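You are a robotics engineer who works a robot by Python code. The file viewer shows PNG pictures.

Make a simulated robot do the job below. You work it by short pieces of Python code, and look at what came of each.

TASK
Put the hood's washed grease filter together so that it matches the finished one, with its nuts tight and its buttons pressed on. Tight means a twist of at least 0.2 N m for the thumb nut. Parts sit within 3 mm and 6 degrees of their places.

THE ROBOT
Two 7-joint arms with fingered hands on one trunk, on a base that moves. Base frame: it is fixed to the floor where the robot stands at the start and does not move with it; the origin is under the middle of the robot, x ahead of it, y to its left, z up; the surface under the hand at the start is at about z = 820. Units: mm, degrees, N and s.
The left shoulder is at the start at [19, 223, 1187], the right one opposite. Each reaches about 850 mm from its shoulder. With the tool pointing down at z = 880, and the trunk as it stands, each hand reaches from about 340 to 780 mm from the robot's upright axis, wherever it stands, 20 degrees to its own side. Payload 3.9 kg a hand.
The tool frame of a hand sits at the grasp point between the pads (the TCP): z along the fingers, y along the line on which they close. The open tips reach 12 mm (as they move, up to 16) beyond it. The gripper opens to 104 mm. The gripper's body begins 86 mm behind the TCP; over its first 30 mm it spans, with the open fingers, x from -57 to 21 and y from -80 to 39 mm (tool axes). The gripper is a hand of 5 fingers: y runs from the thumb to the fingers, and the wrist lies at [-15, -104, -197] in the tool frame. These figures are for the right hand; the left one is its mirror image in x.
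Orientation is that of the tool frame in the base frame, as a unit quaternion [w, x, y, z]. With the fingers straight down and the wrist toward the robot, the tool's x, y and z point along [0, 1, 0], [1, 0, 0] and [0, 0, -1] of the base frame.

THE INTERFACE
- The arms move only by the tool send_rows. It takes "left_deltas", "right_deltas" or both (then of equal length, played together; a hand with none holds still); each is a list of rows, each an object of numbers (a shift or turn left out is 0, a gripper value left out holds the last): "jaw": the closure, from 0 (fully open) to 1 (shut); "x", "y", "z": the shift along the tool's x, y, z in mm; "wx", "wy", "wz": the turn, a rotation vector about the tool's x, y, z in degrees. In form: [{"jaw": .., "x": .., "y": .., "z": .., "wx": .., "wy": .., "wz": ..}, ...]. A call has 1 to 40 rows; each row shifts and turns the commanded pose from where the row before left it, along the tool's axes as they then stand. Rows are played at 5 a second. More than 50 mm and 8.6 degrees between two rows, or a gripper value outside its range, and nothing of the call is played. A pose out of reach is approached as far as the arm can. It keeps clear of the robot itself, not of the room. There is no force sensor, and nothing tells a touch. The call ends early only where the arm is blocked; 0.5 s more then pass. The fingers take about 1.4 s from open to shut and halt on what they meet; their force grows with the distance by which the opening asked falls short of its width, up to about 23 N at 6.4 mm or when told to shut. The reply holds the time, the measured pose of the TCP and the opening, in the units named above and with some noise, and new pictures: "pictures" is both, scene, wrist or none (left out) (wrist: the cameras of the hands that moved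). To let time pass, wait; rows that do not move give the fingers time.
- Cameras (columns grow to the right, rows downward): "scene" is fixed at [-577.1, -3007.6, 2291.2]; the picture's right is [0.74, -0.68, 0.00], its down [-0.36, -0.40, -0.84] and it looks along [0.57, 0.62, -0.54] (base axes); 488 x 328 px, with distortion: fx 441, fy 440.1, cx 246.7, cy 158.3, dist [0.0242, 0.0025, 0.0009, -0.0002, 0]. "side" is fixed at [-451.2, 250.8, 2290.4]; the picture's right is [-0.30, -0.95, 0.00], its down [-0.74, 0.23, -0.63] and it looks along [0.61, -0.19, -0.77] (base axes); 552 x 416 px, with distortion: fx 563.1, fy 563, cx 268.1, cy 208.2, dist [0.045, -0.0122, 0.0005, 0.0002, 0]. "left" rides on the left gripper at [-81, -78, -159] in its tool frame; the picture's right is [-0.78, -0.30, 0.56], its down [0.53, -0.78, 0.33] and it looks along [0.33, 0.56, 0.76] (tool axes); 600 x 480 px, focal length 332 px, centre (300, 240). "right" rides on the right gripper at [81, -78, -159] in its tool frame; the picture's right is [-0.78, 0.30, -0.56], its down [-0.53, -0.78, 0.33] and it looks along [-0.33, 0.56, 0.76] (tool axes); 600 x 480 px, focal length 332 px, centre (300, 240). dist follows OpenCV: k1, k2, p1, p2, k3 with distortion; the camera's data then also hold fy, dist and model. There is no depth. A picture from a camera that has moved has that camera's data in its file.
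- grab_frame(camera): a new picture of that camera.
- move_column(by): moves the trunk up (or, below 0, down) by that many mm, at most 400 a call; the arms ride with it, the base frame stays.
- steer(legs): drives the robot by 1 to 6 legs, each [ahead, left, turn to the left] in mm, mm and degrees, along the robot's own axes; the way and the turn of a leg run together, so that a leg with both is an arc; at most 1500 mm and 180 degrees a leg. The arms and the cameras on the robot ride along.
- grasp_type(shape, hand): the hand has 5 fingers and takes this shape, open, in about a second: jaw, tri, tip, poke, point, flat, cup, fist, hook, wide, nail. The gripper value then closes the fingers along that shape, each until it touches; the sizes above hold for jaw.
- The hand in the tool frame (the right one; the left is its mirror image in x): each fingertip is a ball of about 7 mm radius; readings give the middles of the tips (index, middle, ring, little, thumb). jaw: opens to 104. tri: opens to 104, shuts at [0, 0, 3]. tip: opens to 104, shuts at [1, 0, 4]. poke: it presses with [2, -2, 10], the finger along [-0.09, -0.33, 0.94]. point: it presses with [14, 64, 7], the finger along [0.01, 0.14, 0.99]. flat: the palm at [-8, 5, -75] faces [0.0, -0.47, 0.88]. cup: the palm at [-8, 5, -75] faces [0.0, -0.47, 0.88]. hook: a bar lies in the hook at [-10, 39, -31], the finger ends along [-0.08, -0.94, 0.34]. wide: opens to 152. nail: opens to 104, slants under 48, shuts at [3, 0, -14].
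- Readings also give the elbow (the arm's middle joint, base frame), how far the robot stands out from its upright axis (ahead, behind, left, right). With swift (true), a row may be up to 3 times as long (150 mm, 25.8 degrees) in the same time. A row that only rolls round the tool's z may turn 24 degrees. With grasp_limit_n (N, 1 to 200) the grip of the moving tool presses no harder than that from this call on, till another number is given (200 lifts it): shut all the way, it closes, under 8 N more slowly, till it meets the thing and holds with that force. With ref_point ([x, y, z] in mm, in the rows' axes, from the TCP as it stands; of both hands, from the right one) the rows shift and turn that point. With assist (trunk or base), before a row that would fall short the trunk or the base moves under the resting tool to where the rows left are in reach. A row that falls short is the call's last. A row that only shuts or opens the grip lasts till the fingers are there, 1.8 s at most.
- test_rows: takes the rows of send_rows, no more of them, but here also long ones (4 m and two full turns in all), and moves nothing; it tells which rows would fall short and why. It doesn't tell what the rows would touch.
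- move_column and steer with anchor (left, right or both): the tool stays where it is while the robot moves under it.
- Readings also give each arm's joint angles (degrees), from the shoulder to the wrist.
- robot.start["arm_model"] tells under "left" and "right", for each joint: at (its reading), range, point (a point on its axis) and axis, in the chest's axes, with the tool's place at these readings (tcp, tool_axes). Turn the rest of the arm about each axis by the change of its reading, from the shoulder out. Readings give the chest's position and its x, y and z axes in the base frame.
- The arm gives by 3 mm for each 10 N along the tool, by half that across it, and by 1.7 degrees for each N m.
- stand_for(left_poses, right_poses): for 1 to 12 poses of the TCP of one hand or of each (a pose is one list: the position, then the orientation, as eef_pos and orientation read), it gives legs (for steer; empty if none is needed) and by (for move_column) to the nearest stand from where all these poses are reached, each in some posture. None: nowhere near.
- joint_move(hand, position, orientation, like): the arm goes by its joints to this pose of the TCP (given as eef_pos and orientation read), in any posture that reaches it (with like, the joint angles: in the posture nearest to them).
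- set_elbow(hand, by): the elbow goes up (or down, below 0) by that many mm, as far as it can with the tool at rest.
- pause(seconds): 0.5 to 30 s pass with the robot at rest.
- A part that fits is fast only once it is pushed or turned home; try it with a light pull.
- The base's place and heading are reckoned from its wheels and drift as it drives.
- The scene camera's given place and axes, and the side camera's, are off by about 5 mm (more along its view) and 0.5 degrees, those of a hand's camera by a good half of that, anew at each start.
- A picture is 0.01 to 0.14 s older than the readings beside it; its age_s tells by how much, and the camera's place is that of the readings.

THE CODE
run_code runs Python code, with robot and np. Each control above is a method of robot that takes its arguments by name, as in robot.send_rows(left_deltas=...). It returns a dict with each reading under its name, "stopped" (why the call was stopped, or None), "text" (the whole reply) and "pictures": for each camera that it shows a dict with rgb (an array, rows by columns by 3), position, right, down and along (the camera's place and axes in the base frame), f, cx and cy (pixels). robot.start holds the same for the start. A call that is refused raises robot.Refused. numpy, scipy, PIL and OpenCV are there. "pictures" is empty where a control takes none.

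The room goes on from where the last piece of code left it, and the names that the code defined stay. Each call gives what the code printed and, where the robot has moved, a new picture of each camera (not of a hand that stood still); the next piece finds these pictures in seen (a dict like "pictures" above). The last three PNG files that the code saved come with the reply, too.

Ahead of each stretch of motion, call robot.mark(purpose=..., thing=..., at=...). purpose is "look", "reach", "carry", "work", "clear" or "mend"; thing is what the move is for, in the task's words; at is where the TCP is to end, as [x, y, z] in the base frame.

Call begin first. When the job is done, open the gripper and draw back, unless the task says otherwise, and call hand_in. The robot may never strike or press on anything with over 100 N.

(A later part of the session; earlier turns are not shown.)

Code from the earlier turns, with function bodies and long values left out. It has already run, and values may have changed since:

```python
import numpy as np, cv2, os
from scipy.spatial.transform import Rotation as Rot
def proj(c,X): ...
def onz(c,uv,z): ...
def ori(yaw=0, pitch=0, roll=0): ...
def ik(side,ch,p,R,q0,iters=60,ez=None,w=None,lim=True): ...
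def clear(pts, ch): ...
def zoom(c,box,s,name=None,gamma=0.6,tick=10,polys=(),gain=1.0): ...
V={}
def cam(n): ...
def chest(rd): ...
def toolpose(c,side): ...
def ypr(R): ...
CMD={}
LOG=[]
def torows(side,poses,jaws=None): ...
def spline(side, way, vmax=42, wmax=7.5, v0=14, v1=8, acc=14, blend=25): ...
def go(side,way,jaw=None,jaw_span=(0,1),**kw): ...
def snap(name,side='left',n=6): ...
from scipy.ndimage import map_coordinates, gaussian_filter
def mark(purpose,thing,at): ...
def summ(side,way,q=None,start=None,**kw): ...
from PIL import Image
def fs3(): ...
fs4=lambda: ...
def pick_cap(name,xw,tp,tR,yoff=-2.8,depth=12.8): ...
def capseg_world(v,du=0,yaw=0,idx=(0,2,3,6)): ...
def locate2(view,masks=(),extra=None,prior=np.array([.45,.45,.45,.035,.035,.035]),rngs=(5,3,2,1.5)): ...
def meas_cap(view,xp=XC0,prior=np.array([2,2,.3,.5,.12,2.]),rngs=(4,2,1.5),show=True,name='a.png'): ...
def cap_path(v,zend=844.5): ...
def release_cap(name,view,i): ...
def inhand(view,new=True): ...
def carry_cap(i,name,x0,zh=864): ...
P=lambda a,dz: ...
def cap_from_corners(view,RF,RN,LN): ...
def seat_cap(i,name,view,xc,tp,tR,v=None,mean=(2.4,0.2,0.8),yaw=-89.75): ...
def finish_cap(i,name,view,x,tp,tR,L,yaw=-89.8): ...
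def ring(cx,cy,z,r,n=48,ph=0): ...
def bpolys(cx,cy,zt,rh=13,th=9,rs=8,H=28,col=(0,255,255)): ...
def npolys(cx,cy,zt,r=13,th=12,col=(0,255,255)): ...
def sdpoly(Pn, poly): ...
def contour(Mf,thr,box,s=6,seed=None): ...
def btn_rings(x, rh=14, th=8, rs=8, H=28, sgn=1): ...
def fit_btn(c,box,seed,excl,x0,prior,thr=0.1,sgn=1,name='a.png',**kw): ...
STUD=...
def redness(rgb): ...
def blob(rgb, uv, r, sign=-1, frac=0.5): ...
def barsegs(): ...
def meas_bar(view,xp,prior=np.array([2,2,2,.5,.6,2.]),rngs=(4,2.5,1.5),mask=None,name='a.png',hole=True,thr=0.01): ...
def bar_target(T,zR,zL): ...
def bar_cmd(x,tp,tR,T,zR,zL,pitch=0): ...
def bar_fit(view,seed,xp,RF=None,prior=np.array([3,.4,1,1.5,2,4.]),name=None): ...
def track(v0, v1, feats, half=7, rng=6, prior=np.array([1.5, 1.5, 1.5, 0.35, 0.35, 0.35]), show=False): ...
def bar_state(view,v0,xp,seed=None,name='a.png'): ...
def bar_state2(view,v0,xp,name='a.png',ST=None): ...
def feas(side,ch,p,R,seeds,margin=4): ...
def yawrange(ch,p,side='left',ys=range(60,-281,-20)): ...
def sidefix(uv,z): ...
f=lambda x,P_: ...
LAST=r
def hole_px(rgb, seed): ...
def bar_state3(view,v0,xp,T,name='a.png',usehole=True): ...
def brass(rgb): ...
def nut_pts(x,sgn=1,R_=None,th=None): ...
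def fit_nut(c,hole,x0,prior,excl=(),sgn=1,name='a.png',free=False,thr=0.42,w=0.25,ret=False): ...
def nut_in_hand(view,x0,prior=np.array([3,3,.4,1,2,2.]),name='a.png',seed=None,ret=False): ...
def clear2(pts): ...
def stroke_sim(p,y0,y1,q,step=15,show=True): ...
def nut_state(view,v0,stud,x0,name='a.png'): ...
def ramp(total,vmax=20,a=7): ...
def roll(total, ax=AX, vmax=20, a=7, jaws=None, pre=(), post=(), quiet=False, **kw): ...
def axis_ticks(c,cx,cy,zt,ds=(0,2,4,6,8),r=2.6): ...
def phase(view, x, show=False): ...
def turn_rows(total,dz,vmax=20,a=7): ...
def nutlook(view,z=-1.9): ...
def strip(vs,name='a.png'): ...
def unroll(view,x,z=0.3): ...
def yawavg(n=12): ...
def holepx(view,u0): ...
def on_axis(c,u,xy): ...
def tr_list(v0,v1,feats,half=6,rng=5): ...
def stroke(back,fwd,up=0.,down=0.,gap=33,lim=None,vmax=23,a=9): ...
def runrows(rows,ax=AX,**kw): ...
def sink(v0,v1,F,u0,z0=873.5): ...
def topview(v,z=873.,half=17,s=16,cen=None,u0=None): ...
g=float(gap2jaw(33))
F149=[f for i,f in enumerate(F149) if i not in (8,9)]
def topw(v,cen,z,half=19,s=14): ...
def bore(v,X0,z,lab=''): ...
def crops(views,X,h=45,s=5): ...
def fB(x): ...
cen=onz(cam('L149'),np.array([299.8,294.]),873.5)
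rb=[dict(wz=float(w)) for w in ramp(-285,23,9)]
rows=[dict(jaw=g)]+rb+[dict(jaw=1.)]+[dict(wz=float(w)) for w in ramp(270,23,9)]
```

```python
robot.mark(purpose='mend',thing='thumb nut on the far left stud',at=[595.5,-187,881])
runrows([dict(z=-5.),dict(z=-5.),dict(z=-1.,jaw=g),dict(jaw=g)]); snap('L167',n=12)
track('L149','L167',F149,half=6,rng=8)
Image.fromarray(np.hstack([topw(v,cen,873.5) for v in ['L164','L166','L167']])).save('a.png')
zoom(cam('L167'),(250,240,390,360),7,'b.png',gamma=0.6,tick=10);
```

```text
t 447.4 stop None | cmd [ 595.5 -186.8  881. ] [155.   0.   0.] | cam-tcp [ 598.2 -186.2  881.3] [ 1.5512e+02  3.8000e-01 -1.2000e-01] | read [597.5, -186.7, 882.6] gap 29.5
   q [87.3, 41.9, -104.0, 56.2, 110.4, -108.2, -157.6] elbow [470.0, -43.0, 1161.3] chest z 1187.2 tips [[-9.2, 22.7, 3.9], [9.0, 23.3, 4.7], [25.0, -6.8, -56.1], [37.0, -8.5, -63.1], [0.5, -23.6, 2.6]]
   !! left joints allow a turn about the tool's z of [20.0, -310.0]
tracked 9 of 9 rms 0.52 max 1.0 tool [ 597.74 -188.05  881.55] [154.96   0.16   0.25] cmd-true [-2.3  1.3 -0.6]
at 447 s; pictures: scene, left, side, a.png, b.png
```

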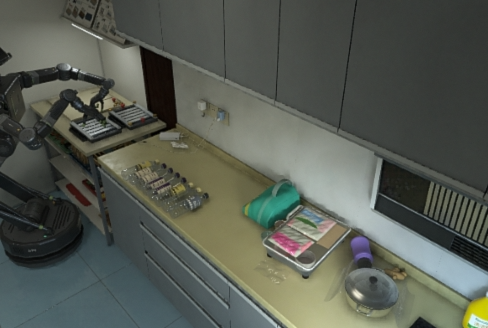

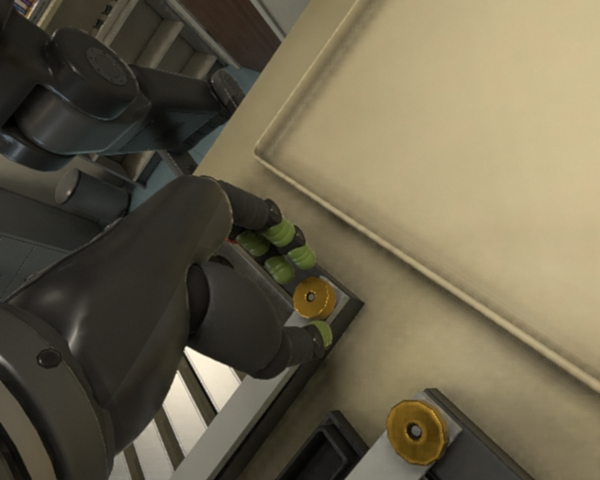

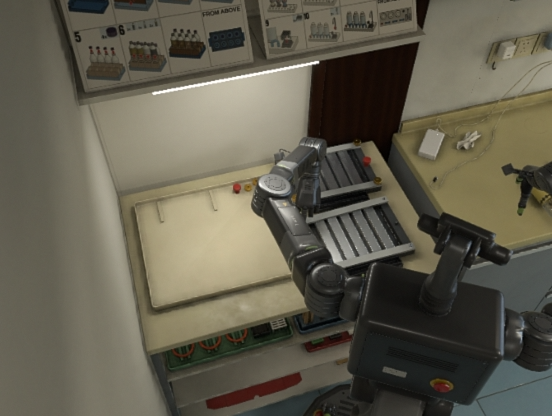

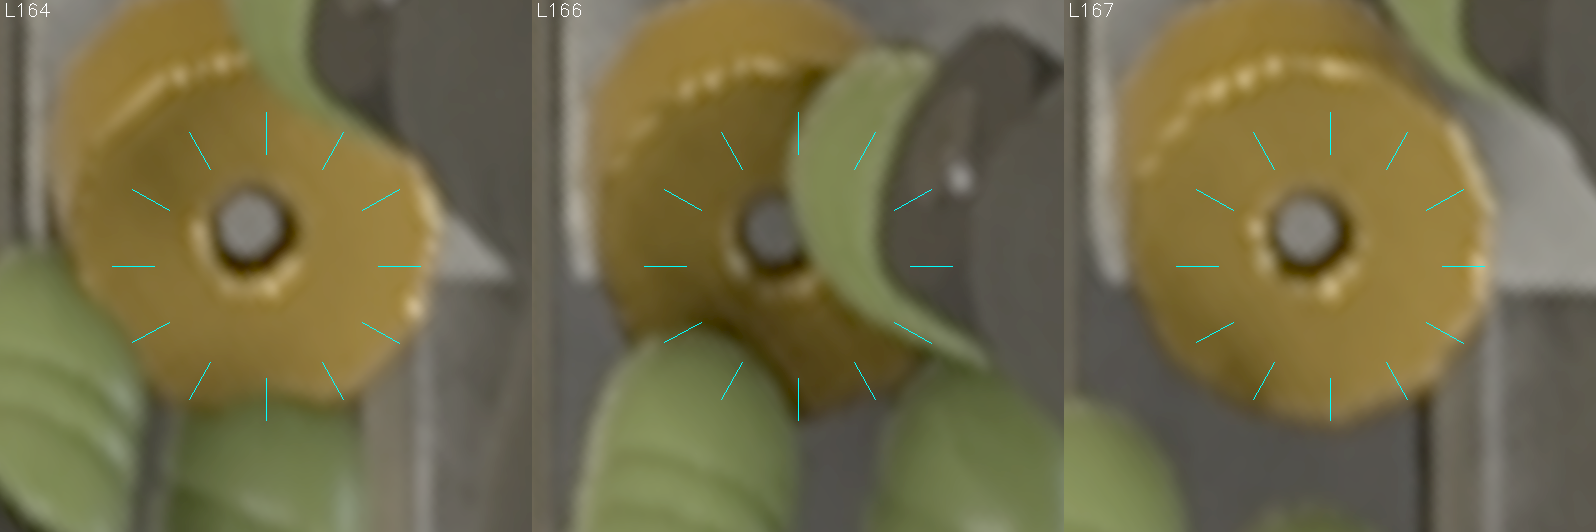

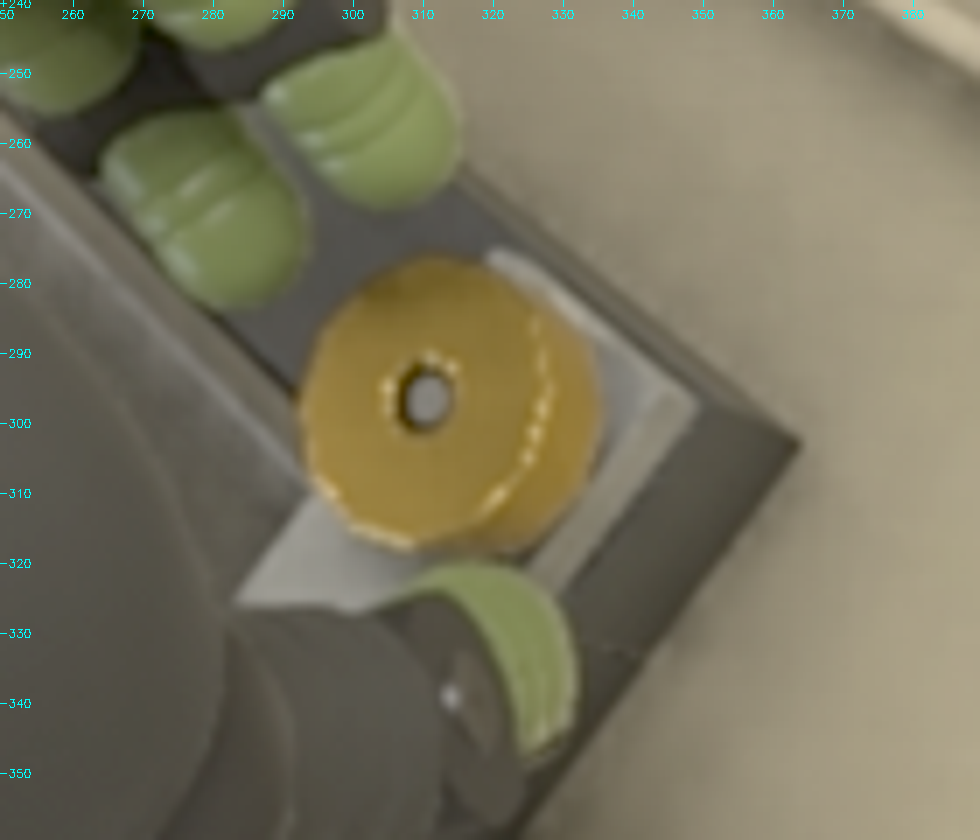

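```python
robot.mark(purpose='work',thing='thumb nut on the far left stud',at=[595,-186,870])
rb=[dict(wz=float(w)) for w in ramp(-75,23,9)]
for r_ in rb: r_['z']=11.2/len(rb)
runrows(rb+[dict(jaw=1.)],grasp_limit_n=5); snap('L168',n=12)
runrows([dict(wz=7.5),dict(wz=7.5)]); snap('L169',n=12)
def tv(v,z=872.): return topview(v,z=z,cen=onz(cam(v),studpx(v),z))
def studpx(v,u0=(300,295)):
    c=cam(v); from scipy import ndimage as ndi
    B=brass(c['rgb'])>0.38; lab,n=ndi.label(ndi.binary_fill_holes(B)&~B)
    if n==0: return np.array(u0,float)
    cs=np.array(ndi.center_of_mass(lab>0,lab,range(1,n+1)))[:,::-1]; h=cs[np.argmin(np.linalg.norm(cs-u0,axis=1))]
    return h if np.linalg.norm(h-u0)<16 else np.array(u0,float)
Image.fromarray(np.hstack([tv(v) for v in ['L167','L168','L169']])).save('a.png')
```

```text
Traceback (most recent call last):
  File "code275", line 4, in <module>
    runrows(rb+[dict(jaw=1.)],grasp_limit_n=5); snap('L168',n=12)
    ~~~~~~~^^^^^^^^^^^^^^^^^^^^^^^^^^^^^^^^^^^
  File "code256", line 13, in runrows
    r=robot.send_rows(left_deltas=rows,ref_point=rp,**kw)
Refused: row 1 steps farther than a row can; nothing moved
at 447 s; pictures: scene, side
```

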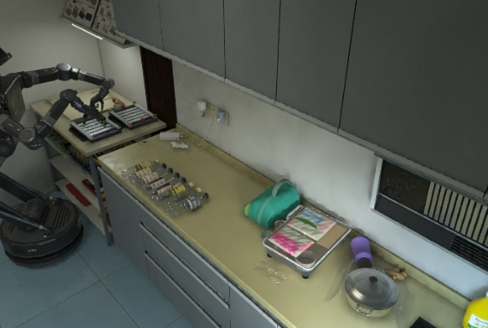

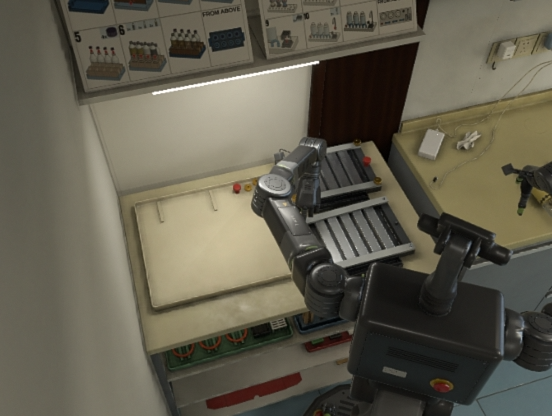

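```python
rb=[dict(wz=-8.),dict(wz=-17.),dict(wz=-19.),dict(wz=-15.),dict(wz=-8.,z=4.),dict(wz=-6.,z=4.5),dict(wz=-2.,z=2.7)]
runrows(rb+[dict(jaw=1.)],grasp_limit_n=5); snap('L168',n=12)
runrows([dict(wz=7.5),dict(wz=7.5)]); snap('L169',n=12)
def tv(v,z=872.): return topview(v,z=z,cen=onz(cam(v),studpx(v),z))
def studpx(v,u0=(300,295)):
    c=cam(v); from scipy import ndimage as ndi
    B=brass(c['rgb'])>0.38; lab,n=ndi.label(ndi.binary_fill_holes(B)&~B)
    if n==0: return np.array(u0,float)
    cs=np.array(ndi.center_of_mass(lab>0,lab,range(1,n+1)))[:,::-1]; h=cs[np.argmin(np.linalg.norm(cs-u0,axis=1))]
    return h if np.linalg.norm(h-u0)<16 else np.array(u0,float)
Image.fromarray(np.hstack([tv(v) for v in ['L167','L168','L169']])).save('a.png')
```

```text
t 450.6 stop None | cmd [ 594.7 -185.1  869.8] [-130.    0.    0.] | cam-tcp [ 597.  -185.   870.6] [-1.2998e+02  1.9000e-01 -6.0000e-02] | read [595.3, -186.0, 869.6] gap 18.5
   q [81.0, 60.5, -96.2, 67.9, 129.0, -76.4, -99.3] elbow [440.0, 60.1, 1153.4] chest z 1188.3 tips [[-10.0, 17.8, 5.0], [9.4, 17.0, 3.3], [24.9, -7.0, -60.1], [35.5, -7.5, -66.7], [-0.5, -17.2, 3.1]]
   !! left joints allow a turn about the tool's z of [90.0, -70.0]
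t 451.6 stop None | cmd [ 595.1 -185.3  869.8] [-145.    0.    0.] | cam-tcp [ 597.8 -185.8  870.9] [-1.4496e+02  1.7000e-01  1.0000e-01] | read [596.4, -186.6, 869.3] gap 18.5
   q [80.9, 55.4, -95.2, 61.7, 126.7, -86.4, -111.5] elbow [451.4, 35.0, 1149.0] chest z 1189.3 tips [[-9.0, 19.9, 4.4], [9.3, 15.9, 4.3], [24.8, -5.6, -64.5], [36.8, -5.4, -69.1], [-1.5, -16.5, 3.5]]
   !! left joints allow a turn about the tool's z of [80.0, -80.0]
at 452 s; pictures: scene, left, side, a.png
```

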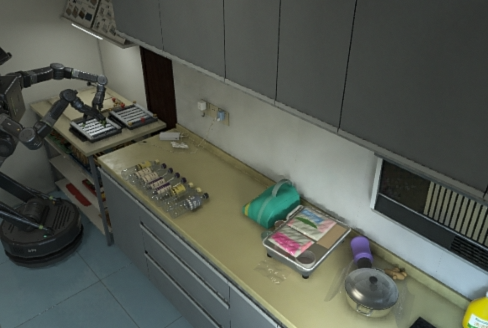

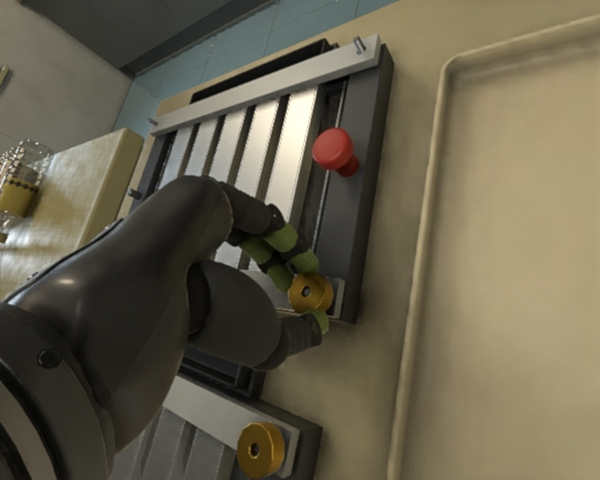

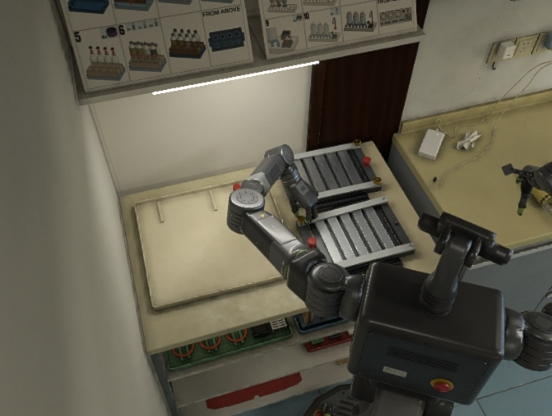

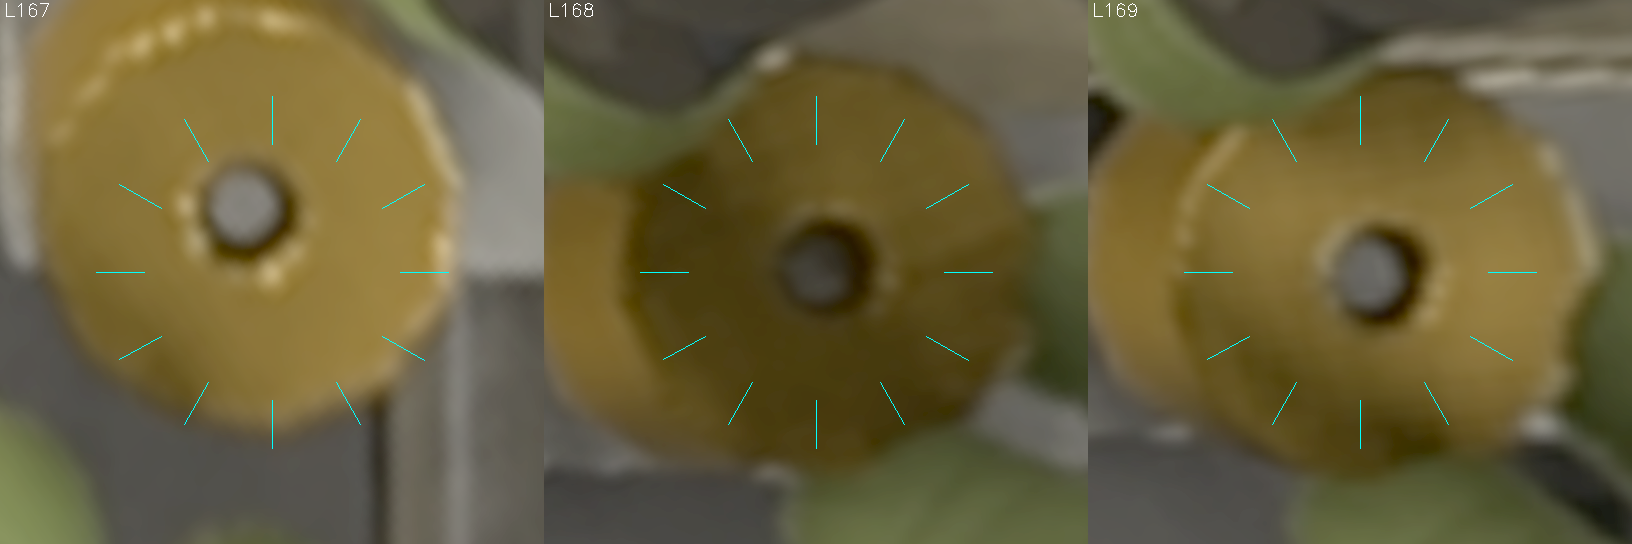

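```python
def wphase(v,z=872.,u0=(300,295),show=False):
    c=cam(v); s=8; half=24
    cen=onz(c,studpx(v,u0) if u0 is not None else None,z)
    t=np.arange(-half*s,half*s)/s; X,Y=np.meshgrid(t,t)
    P_=np.stack([cen[0]+X,cen[1]+Y,np.full_like(X,z)],-1); uv=proj(c,P_.reshape(-1,3)).reshape(len(t),len(t),2).astype(np.float32)
    im=cv2.remap(c['rgb'].astype(np.float32),uv[...,0],uv[...,1],cv2.INTER_CUBIC); G=(np.clip(im,1,255)/255)**0.6
    green=((im[...,1]>im[...,0]*1.02)&(im[...,1]>im[...,2]*1.25)); green=cv2.dilate(green.astype(np.uint8),np.ones((13,13)))>0
    gy,gx=[np.stack([gaussian_filter(G[...,k],2.5,order=o) for k in range(3)],-1) for o in ((1,0),(0,1))]
    Jxx,Jyy,Jxy=(gx*gx).sum(-1),(gy*gy).sum(-1),(gx*gy).sum(-1); mag=np.sqrt(Jxx+Jyy); an=0.5*np.arctan2(2*Jxy,Jxx-Jyy)
    d=np.array(c['position'])-np.r_[cen[:2],z]; off=d[:2]/d[2]*9.7
    def rim(cx,cy):
        r=np.hypot(X-cx,Y-cy); th=np.arctan2(Y-cy,X-cx); return r,th,np.abs(np.sin(an-th))<0.4
    sc=[]
    for cx in np.arange(-3,3.1,0.5):
        for cy in np.arange(-3,3.1,0.5):
            r,th,al=rim(cx,cy); sc.append((np.minimum(mag,0.012)[(np.abs(r-12.9)<0.4)&al&~green].sum(),cx,cy))
    _,cx,cy=max(sc); Z=0;W=0; M=np.zeros_like(mag,bool)
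    for k,(ox,oy) in enumerate(((0,0),off)):
        r,th,al=rim(cx+ox,cy+oy); m=(np.abs(r-12.9)<0.7)&al&~green
        if k: m&=(np.cos(th-np.arctan2(off[1],off[0]))>0.3)
        w=np.minimum(mag,0.012)[m]**2; Z=Z+(w*np.exp(12j*an[m])).sum(); W+=w.sum(); M|=m
    ph=(np.degrees(np.angle(Z))/12+15)%30
    if show:
        o=(255*G).astype(np.uint8).copy(); 
        for a in np.radians(ph+np.arange(0,360,30)): cv2.circle(o,(int((half+cx+14.3*np.cos(a))*s),int((half+cy+14.3*np.sin(a))*s)),2,(0,255,255),-1)
        o=cv2.resize(o[::-1][40:-40,40:-40],None,fx=1.3,fy=1.3); cv2.putText(o,f'{v} {ph:.0f}',(4,16),0,0.6,(255,255,255),1); return o
    return round(ph,1),round(abs(Z)/W,2)
for v in ['L149','L151','L152','L153','L154','L155','L156','L157','L158','L159','L160','L161','L162','L163','L164','L165','L166','L167','L168','L169']:
    print(v,ypr(toolpose(V[v],'left')[1])[0].round(),wphase(v,u0=(310,297) if v in('L167',) else (317,292) if v in ('L165','L166') else (301,295)))
Image.fromarray(np.hstack([wphase(v,u0=(310,297) if v=='L167' else (301,295),show=True) for v in ['L164','L167','L168','L169']])).save('a.png')
```

```text
L149 155.0 (np.float32(11.8), np.float32(0.23))
L151 155.0 (np.float32(27.6), np.float32(0.24))
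L152 -40.0 (np.float32(25.6), np.float32(0.17))
L153 -160.0 (np.float32(2.9), np.float32(0.18))
L154 155.0 (np.float32(18.2), np.float32(0.19))
L155 140.0 (np.float32(29.6), np.float32(0.27))
L156 170.0 (np.float32(12.2), np.float32(0.19))
L157 155.0 (np.float32(20.3), np.float32(0.14))
L158 170.0 (np.float32(2.0), np.float32(0.1))
L159 155.0 (np.float32(15.2), np.float32(0.2))
L160 170.0 (np.float32(9.5), np.float32(0.2))
L161 155.0 (np.float32(23.7), np.float32(0.13))
L162 140.0 (np.float32(17.1), np.float32(0.17))
L163 170.0 (np.float32(15.9), np.float32(0.36))
L164 155.0 (np.float32(0.8), np.float32(0.05))
L165 170.0 (np.float32(9.8), np.float32(0.15))
L166 155.0 (np.float32(14.0), np.float32(0.19))
L167 155.0 (np.float32(13.4), np.float32(0.12))
L168 -130.0 (np.float32(10.6), np.float32(0.15))
L169 -145.0 (np.float32(26.6), np.float32(0.02))
at 452 s; pictures: a.png
```

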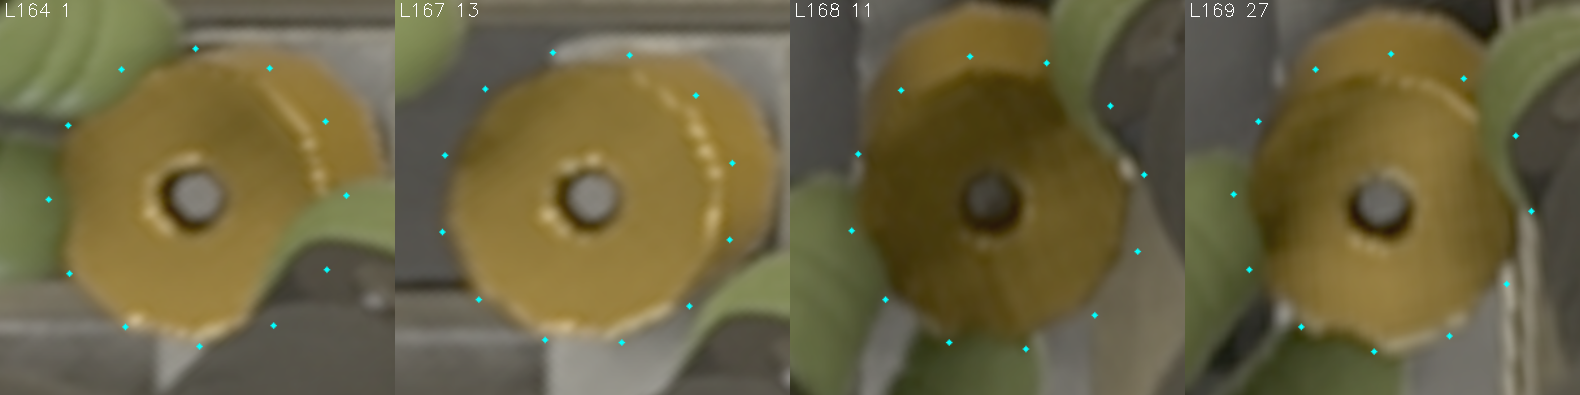

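```python
runrows([dict(wz=float(w)) for w in ramp(45,15,8)]); snap('L170',n=12)
runrows([dict(wz=7.5),dict(wz=7.5)]); snap('L171',n=12)
print(wphase('L170'),wphase('L171'))
track('L149','L171',F149,half=6,rng=8)
Image.fromarray(np.vstack([np.hstack([topw(v,cen,873.5) for v in vs]) for vs in (['L163','L164','L167'],['L170','L171','L161'])])).save('a.png')
```

```text
t 453.0 stop None | cmd [ 595.5 -186.4  869.8] [170.   0.   0.] | cam-tcp [ 598.5 -187.3  870.9] [1.6997e+02 1.8000e-01 1.5000e-01] | read [595.4, -186.6, 870.5] gap 20.0
   q [85.1, 43.2, -102.3, 53.1, 116.1, -104.9, -147.6] elbow [468.5, -34.7, 1153.0] chest z 1186.4 tips [[-10.4, 17.9, 5.0], [8.6, 16.4, 3.6], [24.8, -5.6, -64.5], [36.8, -5.4, -69.1], [-0.5, -17.2, 1.6]]
   !! left joints allow a turn about the tool's z of [30.0, -130.0]
t 453.9 stop None | cmd [ 595.5 -186.8  869.8] [155.   0.   0.] | cam-tcp [ 595.3 -188.2  871.1] [ 1.5518e+02 -1.3000e-01  1.8000e-01] | read [594.6, -189.1, 870.5] gap 20.1
   q [85.6, 41.3, -103.2, 55.2, 109.9, -107.7, -158.1] elbow [470.3, -44.3, 1154.1] chest z 1186.6 tips [[-10.4, 17.9, 5.0], [9.3, 16.6, 4.2], [24.8, -5.6, -64.5], [36.8, -5.4, -69.1], [0.4, -16.5, 2.5]]
   !! left joints allow a turn about the tool's z of [20.0, -140.0]
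(np.float32(9.6), np.float32(0.13)) (np.float32(2.1), np.float32(0.04))
tracked 9 of 9 rms 0.62 max 1.2 tool [ 595.1  -190.19  870.42] [155.11  -0.23   0.36] cmd-true [ 0.4  3.4 -0.6]
at 454 s; pictures: scene, left, side, a.png
```

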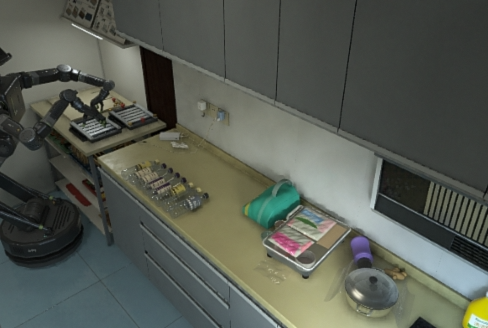

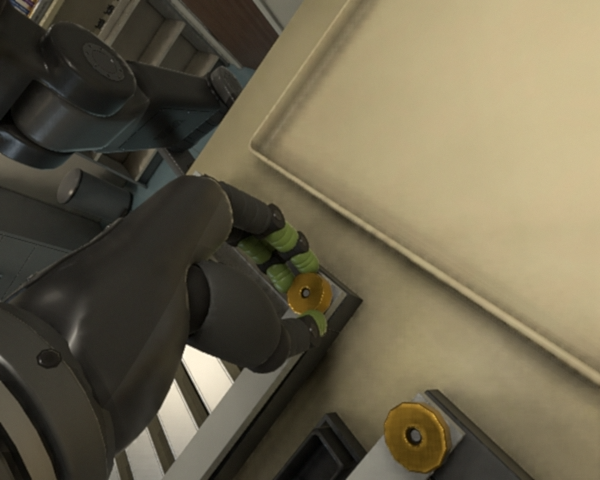

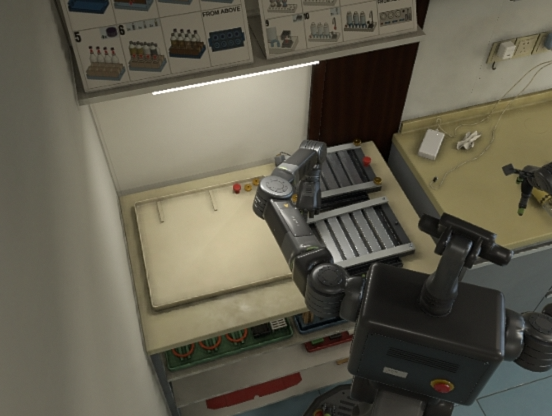

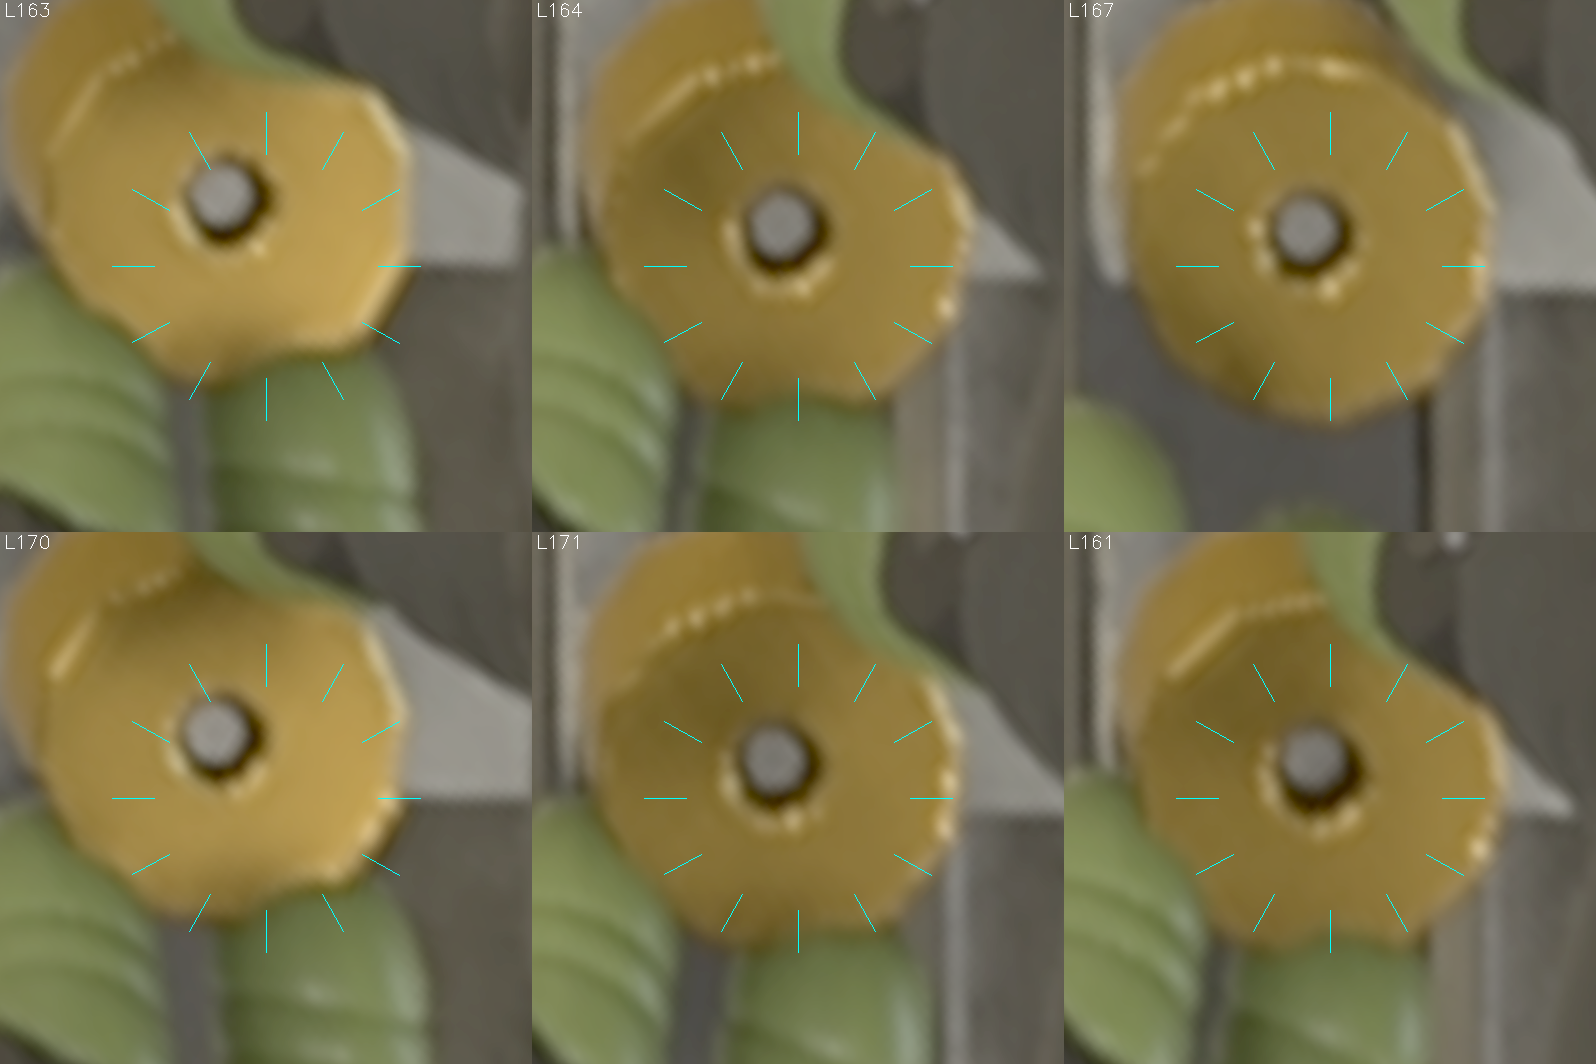

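```python
robot.mark(purpose='work',thing='thumb nut on the far left stud',at=[595,-187,870])
runrows([dict(jaw=1.),dict(),dict(),dict(wz=5.),dict(wz=5.),dict(wz=5.)],grasp_limit_n=200); snap('L172',n=12)
print(LAST['left_orientation'], ypr(Rot.from_quat(np.roll(LAST['left_orientation'],-1)).as_matrix()))
Image.fromarray(np.hstack([tv(v) for v in ['L170','L171','L172']])).save('a.png')
```

```text
t 455.5 stop None | cmd [ 595.3 -187.1  869.8] [140.   0.   0.] | cam-tcp [ 594.8 -190.5  870.5] [1.4033e+02 2.0000e-01 1.1000e-01] | read [594.0, -190.6, 870.6] gap 17.4
   q [87.2, 40.4, -106.2, 59.5, 104.6, -107.8, -168.0] elbow [469.1, -53.2, 1161.7] chest z 1188.1 tips [[-9.9, 18.5, 5.1], [9.1, 15.4, 2.9], [25.9, -5.2, -65.7], [37.1, -6.1, -69.7], [-3.2, -16.5, 2.3]]
   !! left joints allow a turn about the tool's z of [0.0, -160.0]
[-0.001, -0.424, 0.905, -0.001] [1.40207033e+02 5.51845718e-02 1.52474933e-01]
at 456 s; pictures: scene, left, side, a.png
```

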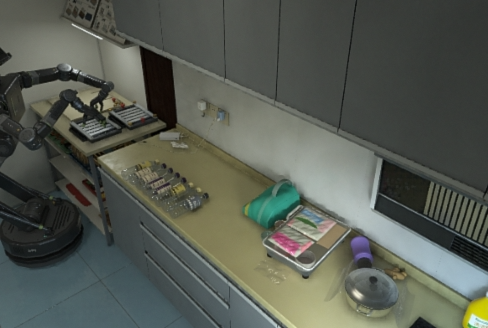

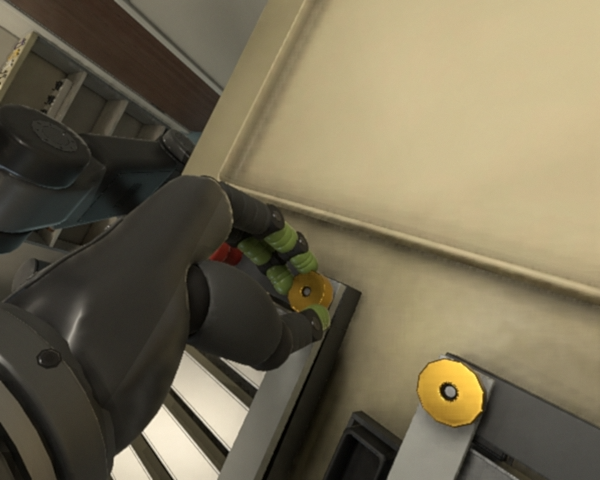

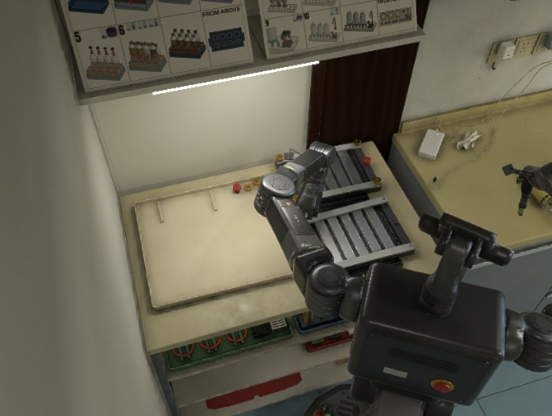

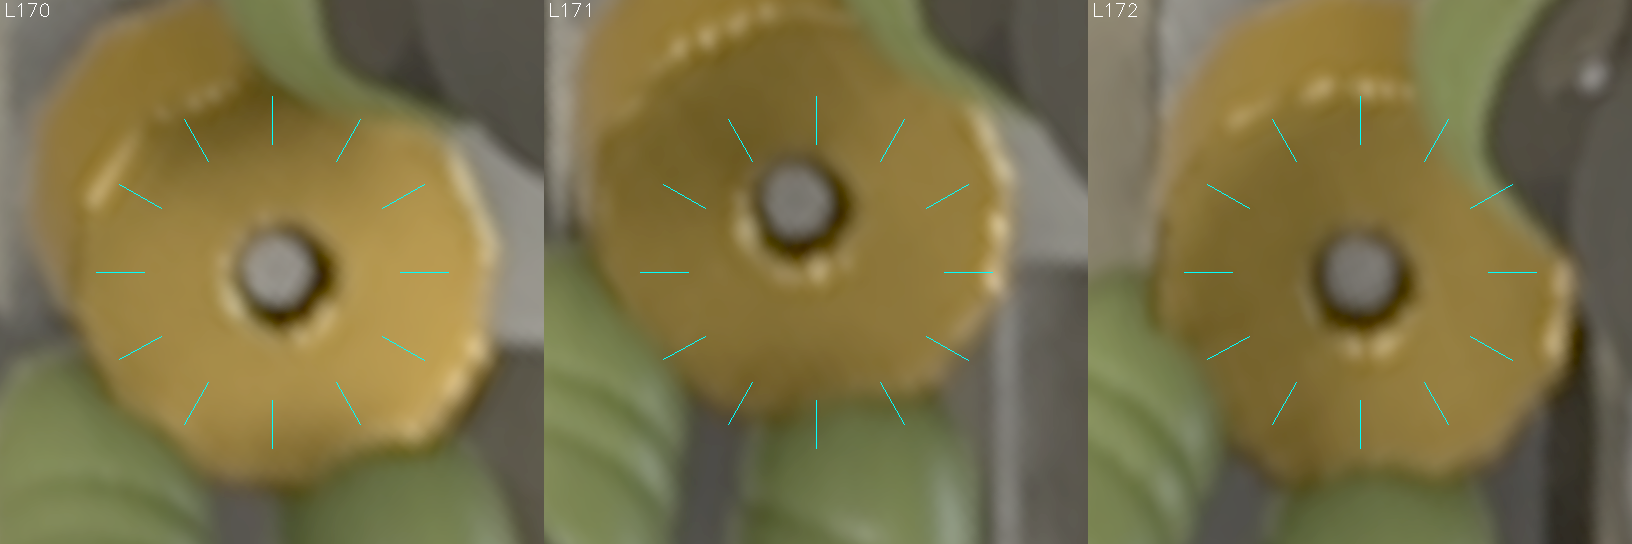

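```python
def ryaw(r): return ypr(Rot.from_quat(np.roll(r['left_orientation'],-1)).as_matrix())[0]
def lag(n=2):
    out=[]
    for i in range(n):
        r=robot.pause(seconds=0.5); c=robot.grab_frame(camera='left')['pictures']['left']
        out+=[(ryaw(r)-ypr(CMD['left'][1])[0]+180)%360-180,(ypr(toolpose(c,'left')[1])[0]-ypr(CMD['left'][1])[0]+180)%360-180]; print(r['left_eef_pos'],r['left_fingertips'])
    print('lag',np.round(out,2),np.mean(out).round(2))
lag(1)
for l in LOG[-32:]:
    y=ypr(l[4][1])[0]; print(l[1]['t'],round(y),'cam',round((ypr(l[3])[0]-y+180)%360-180,2),'read',round((ryaw(l[1])-y+180)%360-180,2),'d',((l[2]+np.array(l[1]['left_eef_pos']))/2-l[4][0]).round(1))
```

```text
[594.0, -190.5, 870.6] [[-9.9, 18.5, 5.1], [9.1, 15.4, 2.9], [25.9, -5.2, -65.7], [37.1, -6.1, -69.7], [-3.2, -16.5, 2.3]]
lag [0.21 0.32] 0.27
358.5 0 cam -0.02 read 0.0 d [ 1.1 -0.3  3.4]
360.3 -90 cam 0.09 read -0.0 d [2.  0.1 2.7]
361.7 -135 cam 0.08 read -0.03 d [1.5 0.4 2.3]
363.7 -135 cam -0.0 read -0.03 d [1.7 0.9 2.1]
365.5 150 cam 0.2 read 0.41 d [ 2.2 -0.6  0.6]
370.1 20 cam 0.01 read -0.05 d [0.6 1.  0.1]
372.1 20 cam -0.13 read -0.05 d [ 1.5  1.4 -0.1]
374.7 -130 cam -0.27 read -0.35 d [2.2 0.1 1.3]
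376.3 155 cam -0.26 read -0.48 d [ 1.1 -1.   2.6]
382.7 80 cam -0.13 read -0.1 d [ 2.6 -0.5  0.5]
386.5 155 cam -0.27 read -0.32 d [0.8 0.8 0.2]
391.9 -40 cam -0.11 read -0.1 d [2.2 0.3 0.5]
394.1 -160 cam -0.23 read -0.21 d [ 1.7 -0.1  0.8]
395.4 155 cam -0.03 read -0.0 d [ 1.3 -1.2  0.4]
396.2 140 cam -0.43 read -0.46 d [ 1.3 -0.6  1.1]
404.9 170 cam 0.15 read 0.02 d [ 2.1 -0.1  0.6]
405.6 155 cam -0.14 read -0.16 d [1.8 0.3 1.1]
415.0 170 cam -0.09 read -0.06 d [1.7 0.1 0.2]
415.8 155 cam -0.07 read -0.16 d [ 1.7  0.  -0. ]
423.8 170 cam -0.32 read -0.39 d [ 1.8 -0.1  0.2]
424.6 155 cam -0.08 read -0.16 d [ 1.2 -0.9  1. ]
426.1 140 cam -0.21 read -0.3 d [1.3 0.1 0.2]
435.4 170 cam -0.27 read -0.3 d [ 1.3 -0.2  0. ]
436.1 155 cam -0.2 read -0.32 d [ 1.3 -0.5  0.5]
445.2 170 cam 0.05 read -0.06 d [-0.  -6.   8.5]
446.2 155 cam 0.12 read 0.09 d [-1.6 -5.   9.2]
447.4 155 cam 0.12 read -0.06 d [2.4 0.3 1. ]
450.6 -130 cam 0.02 read -0.13 d [ 1.4 -0.5  0.3]
451.6 -145 cam 0.04 read -0.13 d [ 2.  -0.9  0.3]
453.0 170 cam -0.03 read -0.14 d [ 1.4 -0.6  0.9]
453.9 155 cam 0.19 read -0.0 d [-0.5 -1.9  1. ]
455.5 140 cam 0.34 read 0.21 d [-1.  -3.4  0.7]
at 456 s; pictures: scene, side
```

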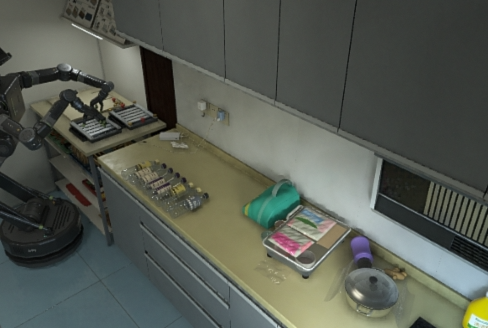

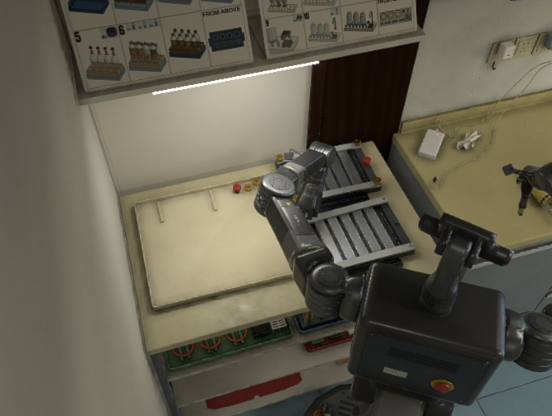

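```python
robot.mark(purpose='work',thing='thumb nut on the far left stud',at=[595,-187,870])
rows=[dict(jaw=g)]+[dict(wz=float(w)) for w in ramp(-50,23,9)]+[dict(jaw=1.)]+[dict(wz=float(w)) for w in ramp(35,8,5)]
runrows(rows,grasp_limit_n=200); snap('L173',n=12)
l=LOG[-1]; y=ypr(l[4][1])[0]; print('lag',round((ypr(l[3])[0]-y+180)%360-180,2),round((ryaw(l[1])-y+180)%360-180,2))
Image.fromarray(np.hstack([tv(v) for v in ['L170','L172','L173']])).save('a.png')
```

```text
t 461.0 stop None | cmd [ 595.5 -186.8  869.8] [155.   0.   0.] | cam-tcp [ 596.5 -190.3  871. ] [1.553e+02 3.800e-01 3.000e-02] | read [596.2, -188.8, 871.0] gap 19.1
   q [85.3, 41.3, -102.9, 55.1, 109.5, -107.2, -157.9] elbow [471.6, -45.4, 1154.9] chest z 1190.3 tips [[-8.1, 21.0, 4.1], [10.3, 15.8, 3.0], [25.9, -5.2, -65.7], [37.4, -4.9, -70.1], [-6.6, -13.3, 3.1]]
   !! left joints allow a turn about the tool's z of [20.0, -140.0]
lag 0.3 0.35
at 461 s; pictures: scene, left, side, a.png
```

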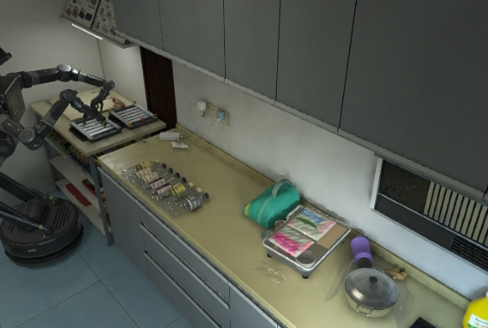

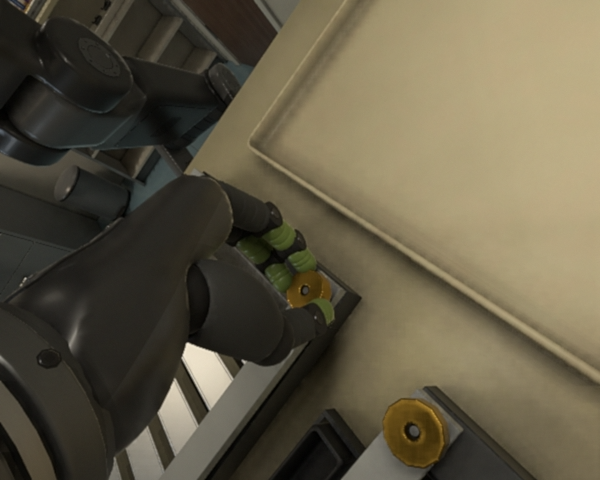

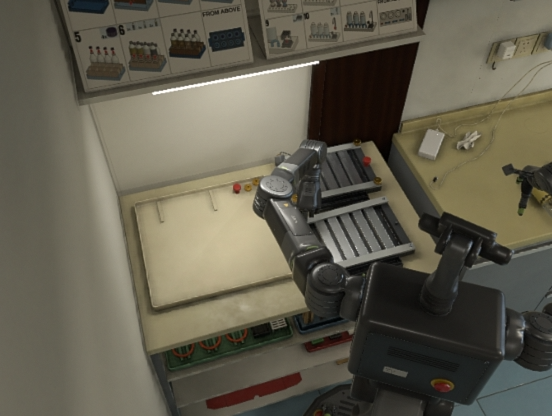

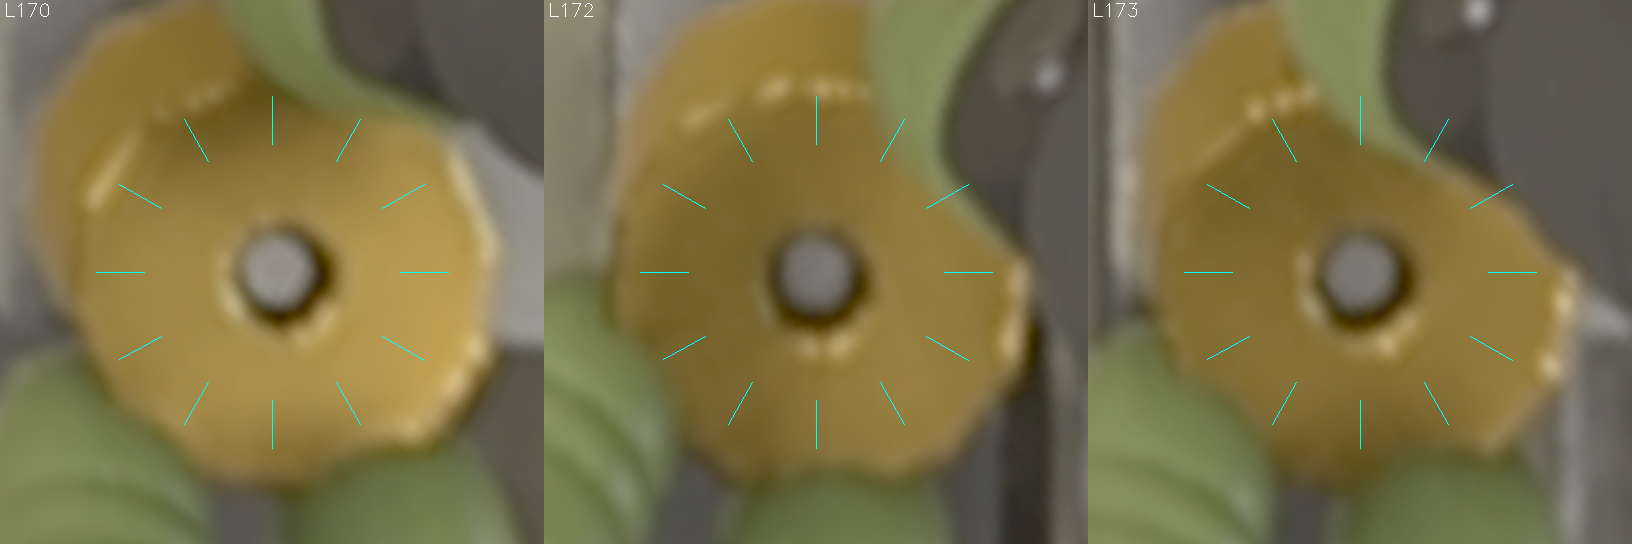

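```python
p0=CMD['left'][0]
way=[(p0+[0,0,16],ori(-198)),((610,-178,903),ori(-140)),((680,-130,905),ori(-65)),((770,-80,895),ori(-10)),((797,-64.1,878),ori(0)),((798.5,-64.1,862),ori(0))]
q_end,pe=summ('left',way,wmax=8.4,blend=30)
ps=spline('left',way,wmax=8.4,blend=30); print(robot.test_rows(left_deltas=torows('left',ps,None))['text'][:200])
def yrange(p,y0,q,ch=None,step=5,cl=25):
    ch=chest(LAST) if ch is None else ch; out=[]
    for sg in (1,-1):
        qq=q.copy(); y=y0; last=None
        for k in range(80):
            q2,err,pts=ik('left',ch,p,ori(y),qq)
            if err>0.5 or clear2(pts)<cl or clear(pts,ch)[2]<10: break
            qq=q2; last=(y,qq.round(),pts[3].round(),round(clear2(pts))); y+=sg*step
        out.append(last)
    return out
q0=np.array([64,71,-80,114,38,-70,82.])
for k,y0 in (('FL',-5),('FR',-30),('NR',-45),('NL',-170)):
    p=STUD[k].copy()
    qs=q0 if k!='NL' else np.array([80,70,-95,110,110,-100,-125.])
    q,err,pts=ik('left',chest(LAST),p,ori(y0),qs); print(k,err.round(1),q.round(),pts[3].round())
    for o in yrange(p,y0,q): print('   ',o)
```

```text
rows 28 max y 129.0 end [ 439.   69. 1172.] clear wall,table,chest [181. 144. 149.] jm 7.0 err 0.0 [  88.   62. -113.   60.   74.  -37.   47.]
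every row is in reach
left fingertips at the last pose, as now bent (base frame): [[820.0, -72.0, 859.0], [816.0, -54.0, 860.0], [795.0, -39.0, 928.0], [795.0, -27.0, 933.0], [786.0, -71.0, 860.0]]
FL 0.0 [ 64.  71. -80. 113.  38. -69.  82.] [ 404.  119. 1134.]
    (105, array([  78.,   43.,  -90.,   74.,   76., -115.,  169.]), array([ 464.,  -33., 1130.]), 128)
    (-225, array([  80.,   41.,  -92.,   60.,   93., -114., -171.]), array([ 466.,  -47., 1136.]), 128)
FR 0.0 [ 73.  28. -81.  78.  42. -65.  61.] [ 455. -116. 1094.]
    (55, array([  76.,   -7.,  -73.,   24.,   35., -101.,  117.]), array([ 372., -295., 1110.]), 128)
    (-125, array([ 78.,   9., -70.,  17., 107., -80., -90.]), array([ 428., -221., 1117.]), 128)
NR 0.0 [ 68.  28. -86. 110.  33. -79.  73.] [ 447. -112. 1071.]
    (70, array([  82.,   -3.,  -99.,   65.,   79., -115.,  172.]), array([ 393., -278., 1131.]), 128)
    (-265, array([  82.,   -5.,  -98.,   53.,   91., -115., -172.]), array([ 385., -287., 1130.]), 128)
NL 0.0 [  76.   67.  -94.  109.  116.  -80. -101.] [ 422.   95. 1150.]
    (-50, array([  69.,   88., -101.,  143.,   27.,  -48.,   61.]), array([ 344.,  186., 1175.]), 128)
    (-295, array([ 106.,   37., -134.,  129.,   82.,  -92., -172.]), array([ 467.,  -62., 1243.]), 128)
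at 461 s; pictures: scene, side
```

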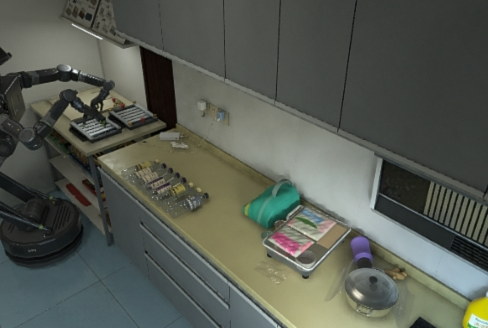

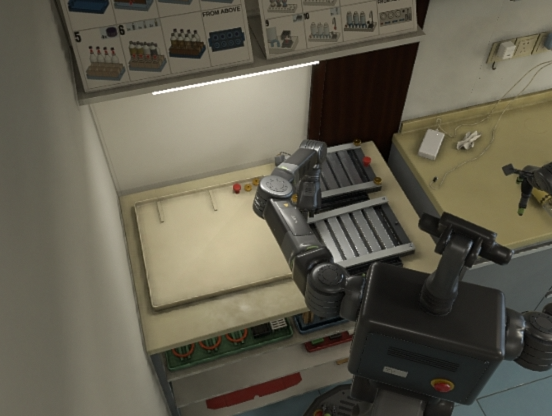

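```python
mark('clear','thumb nut on the far left stud',p0+[0,0,16])
runrows([dict(jaw=g)])
mark('reach','second thumb nut',(798.5,-64.1,862))
go('left',way,wmax=8.4,blend=30); snap('L174',n=8)
zoom(cam('L174'),(230,200,430,380),6,'a.png',gamma=0.65,tick=10);
```

```text
t 462.6 stop None | cmd [ 595.5 -186.8  869.8] [155.   0.   0.] | cam-tcp [ 598.6 -186.   871.3] [154.97   0.43  -0.28] | read [597.0, -186.2, 869.1] gap 32.4
   q [85.3, 41.4, -103.0, 55.1, 109.1, -107.3, -158.2] elbow [471.6, -45.4, 1154.9] chest z 1190.1 tips [[-8.7, 24.1, 4.0], [8.9, 24.3, 4.3], [25.2, -7.6, -56.1], [36.4, -7.7, -63.4], [-0.8, -23.7, 2.5]]
   !! left joints allow a turn about the tool's z of [20.0, -140.0]
t 468.6 stop None | cmd [798.5 -64.1 862. ] [0. 0. 0.] | cam-tcp [799.6 -64.5 862.7] [-0.24  0.08  0.07] | read [799.5, -65.0, 863.8] gap 32.4
   q [90.6, 62.8, -113.8, 60.9, 73.8, -38.1, 46.6] elbow [439.3, 73.1, 1171.1] chest z 1184.2 tips [[-8.7, 24.1, 4.0], [8.9, 24.3, 4.3], [25.2, -7.6, -56.1], [35.9, -7.6, -61.2], [-0.8, -23.7, 2.5]]
   !! left joints allow a turn about the tool's z of [10.0, -70.0]
at 469 s; pictures: scene, left, side, a.png
```

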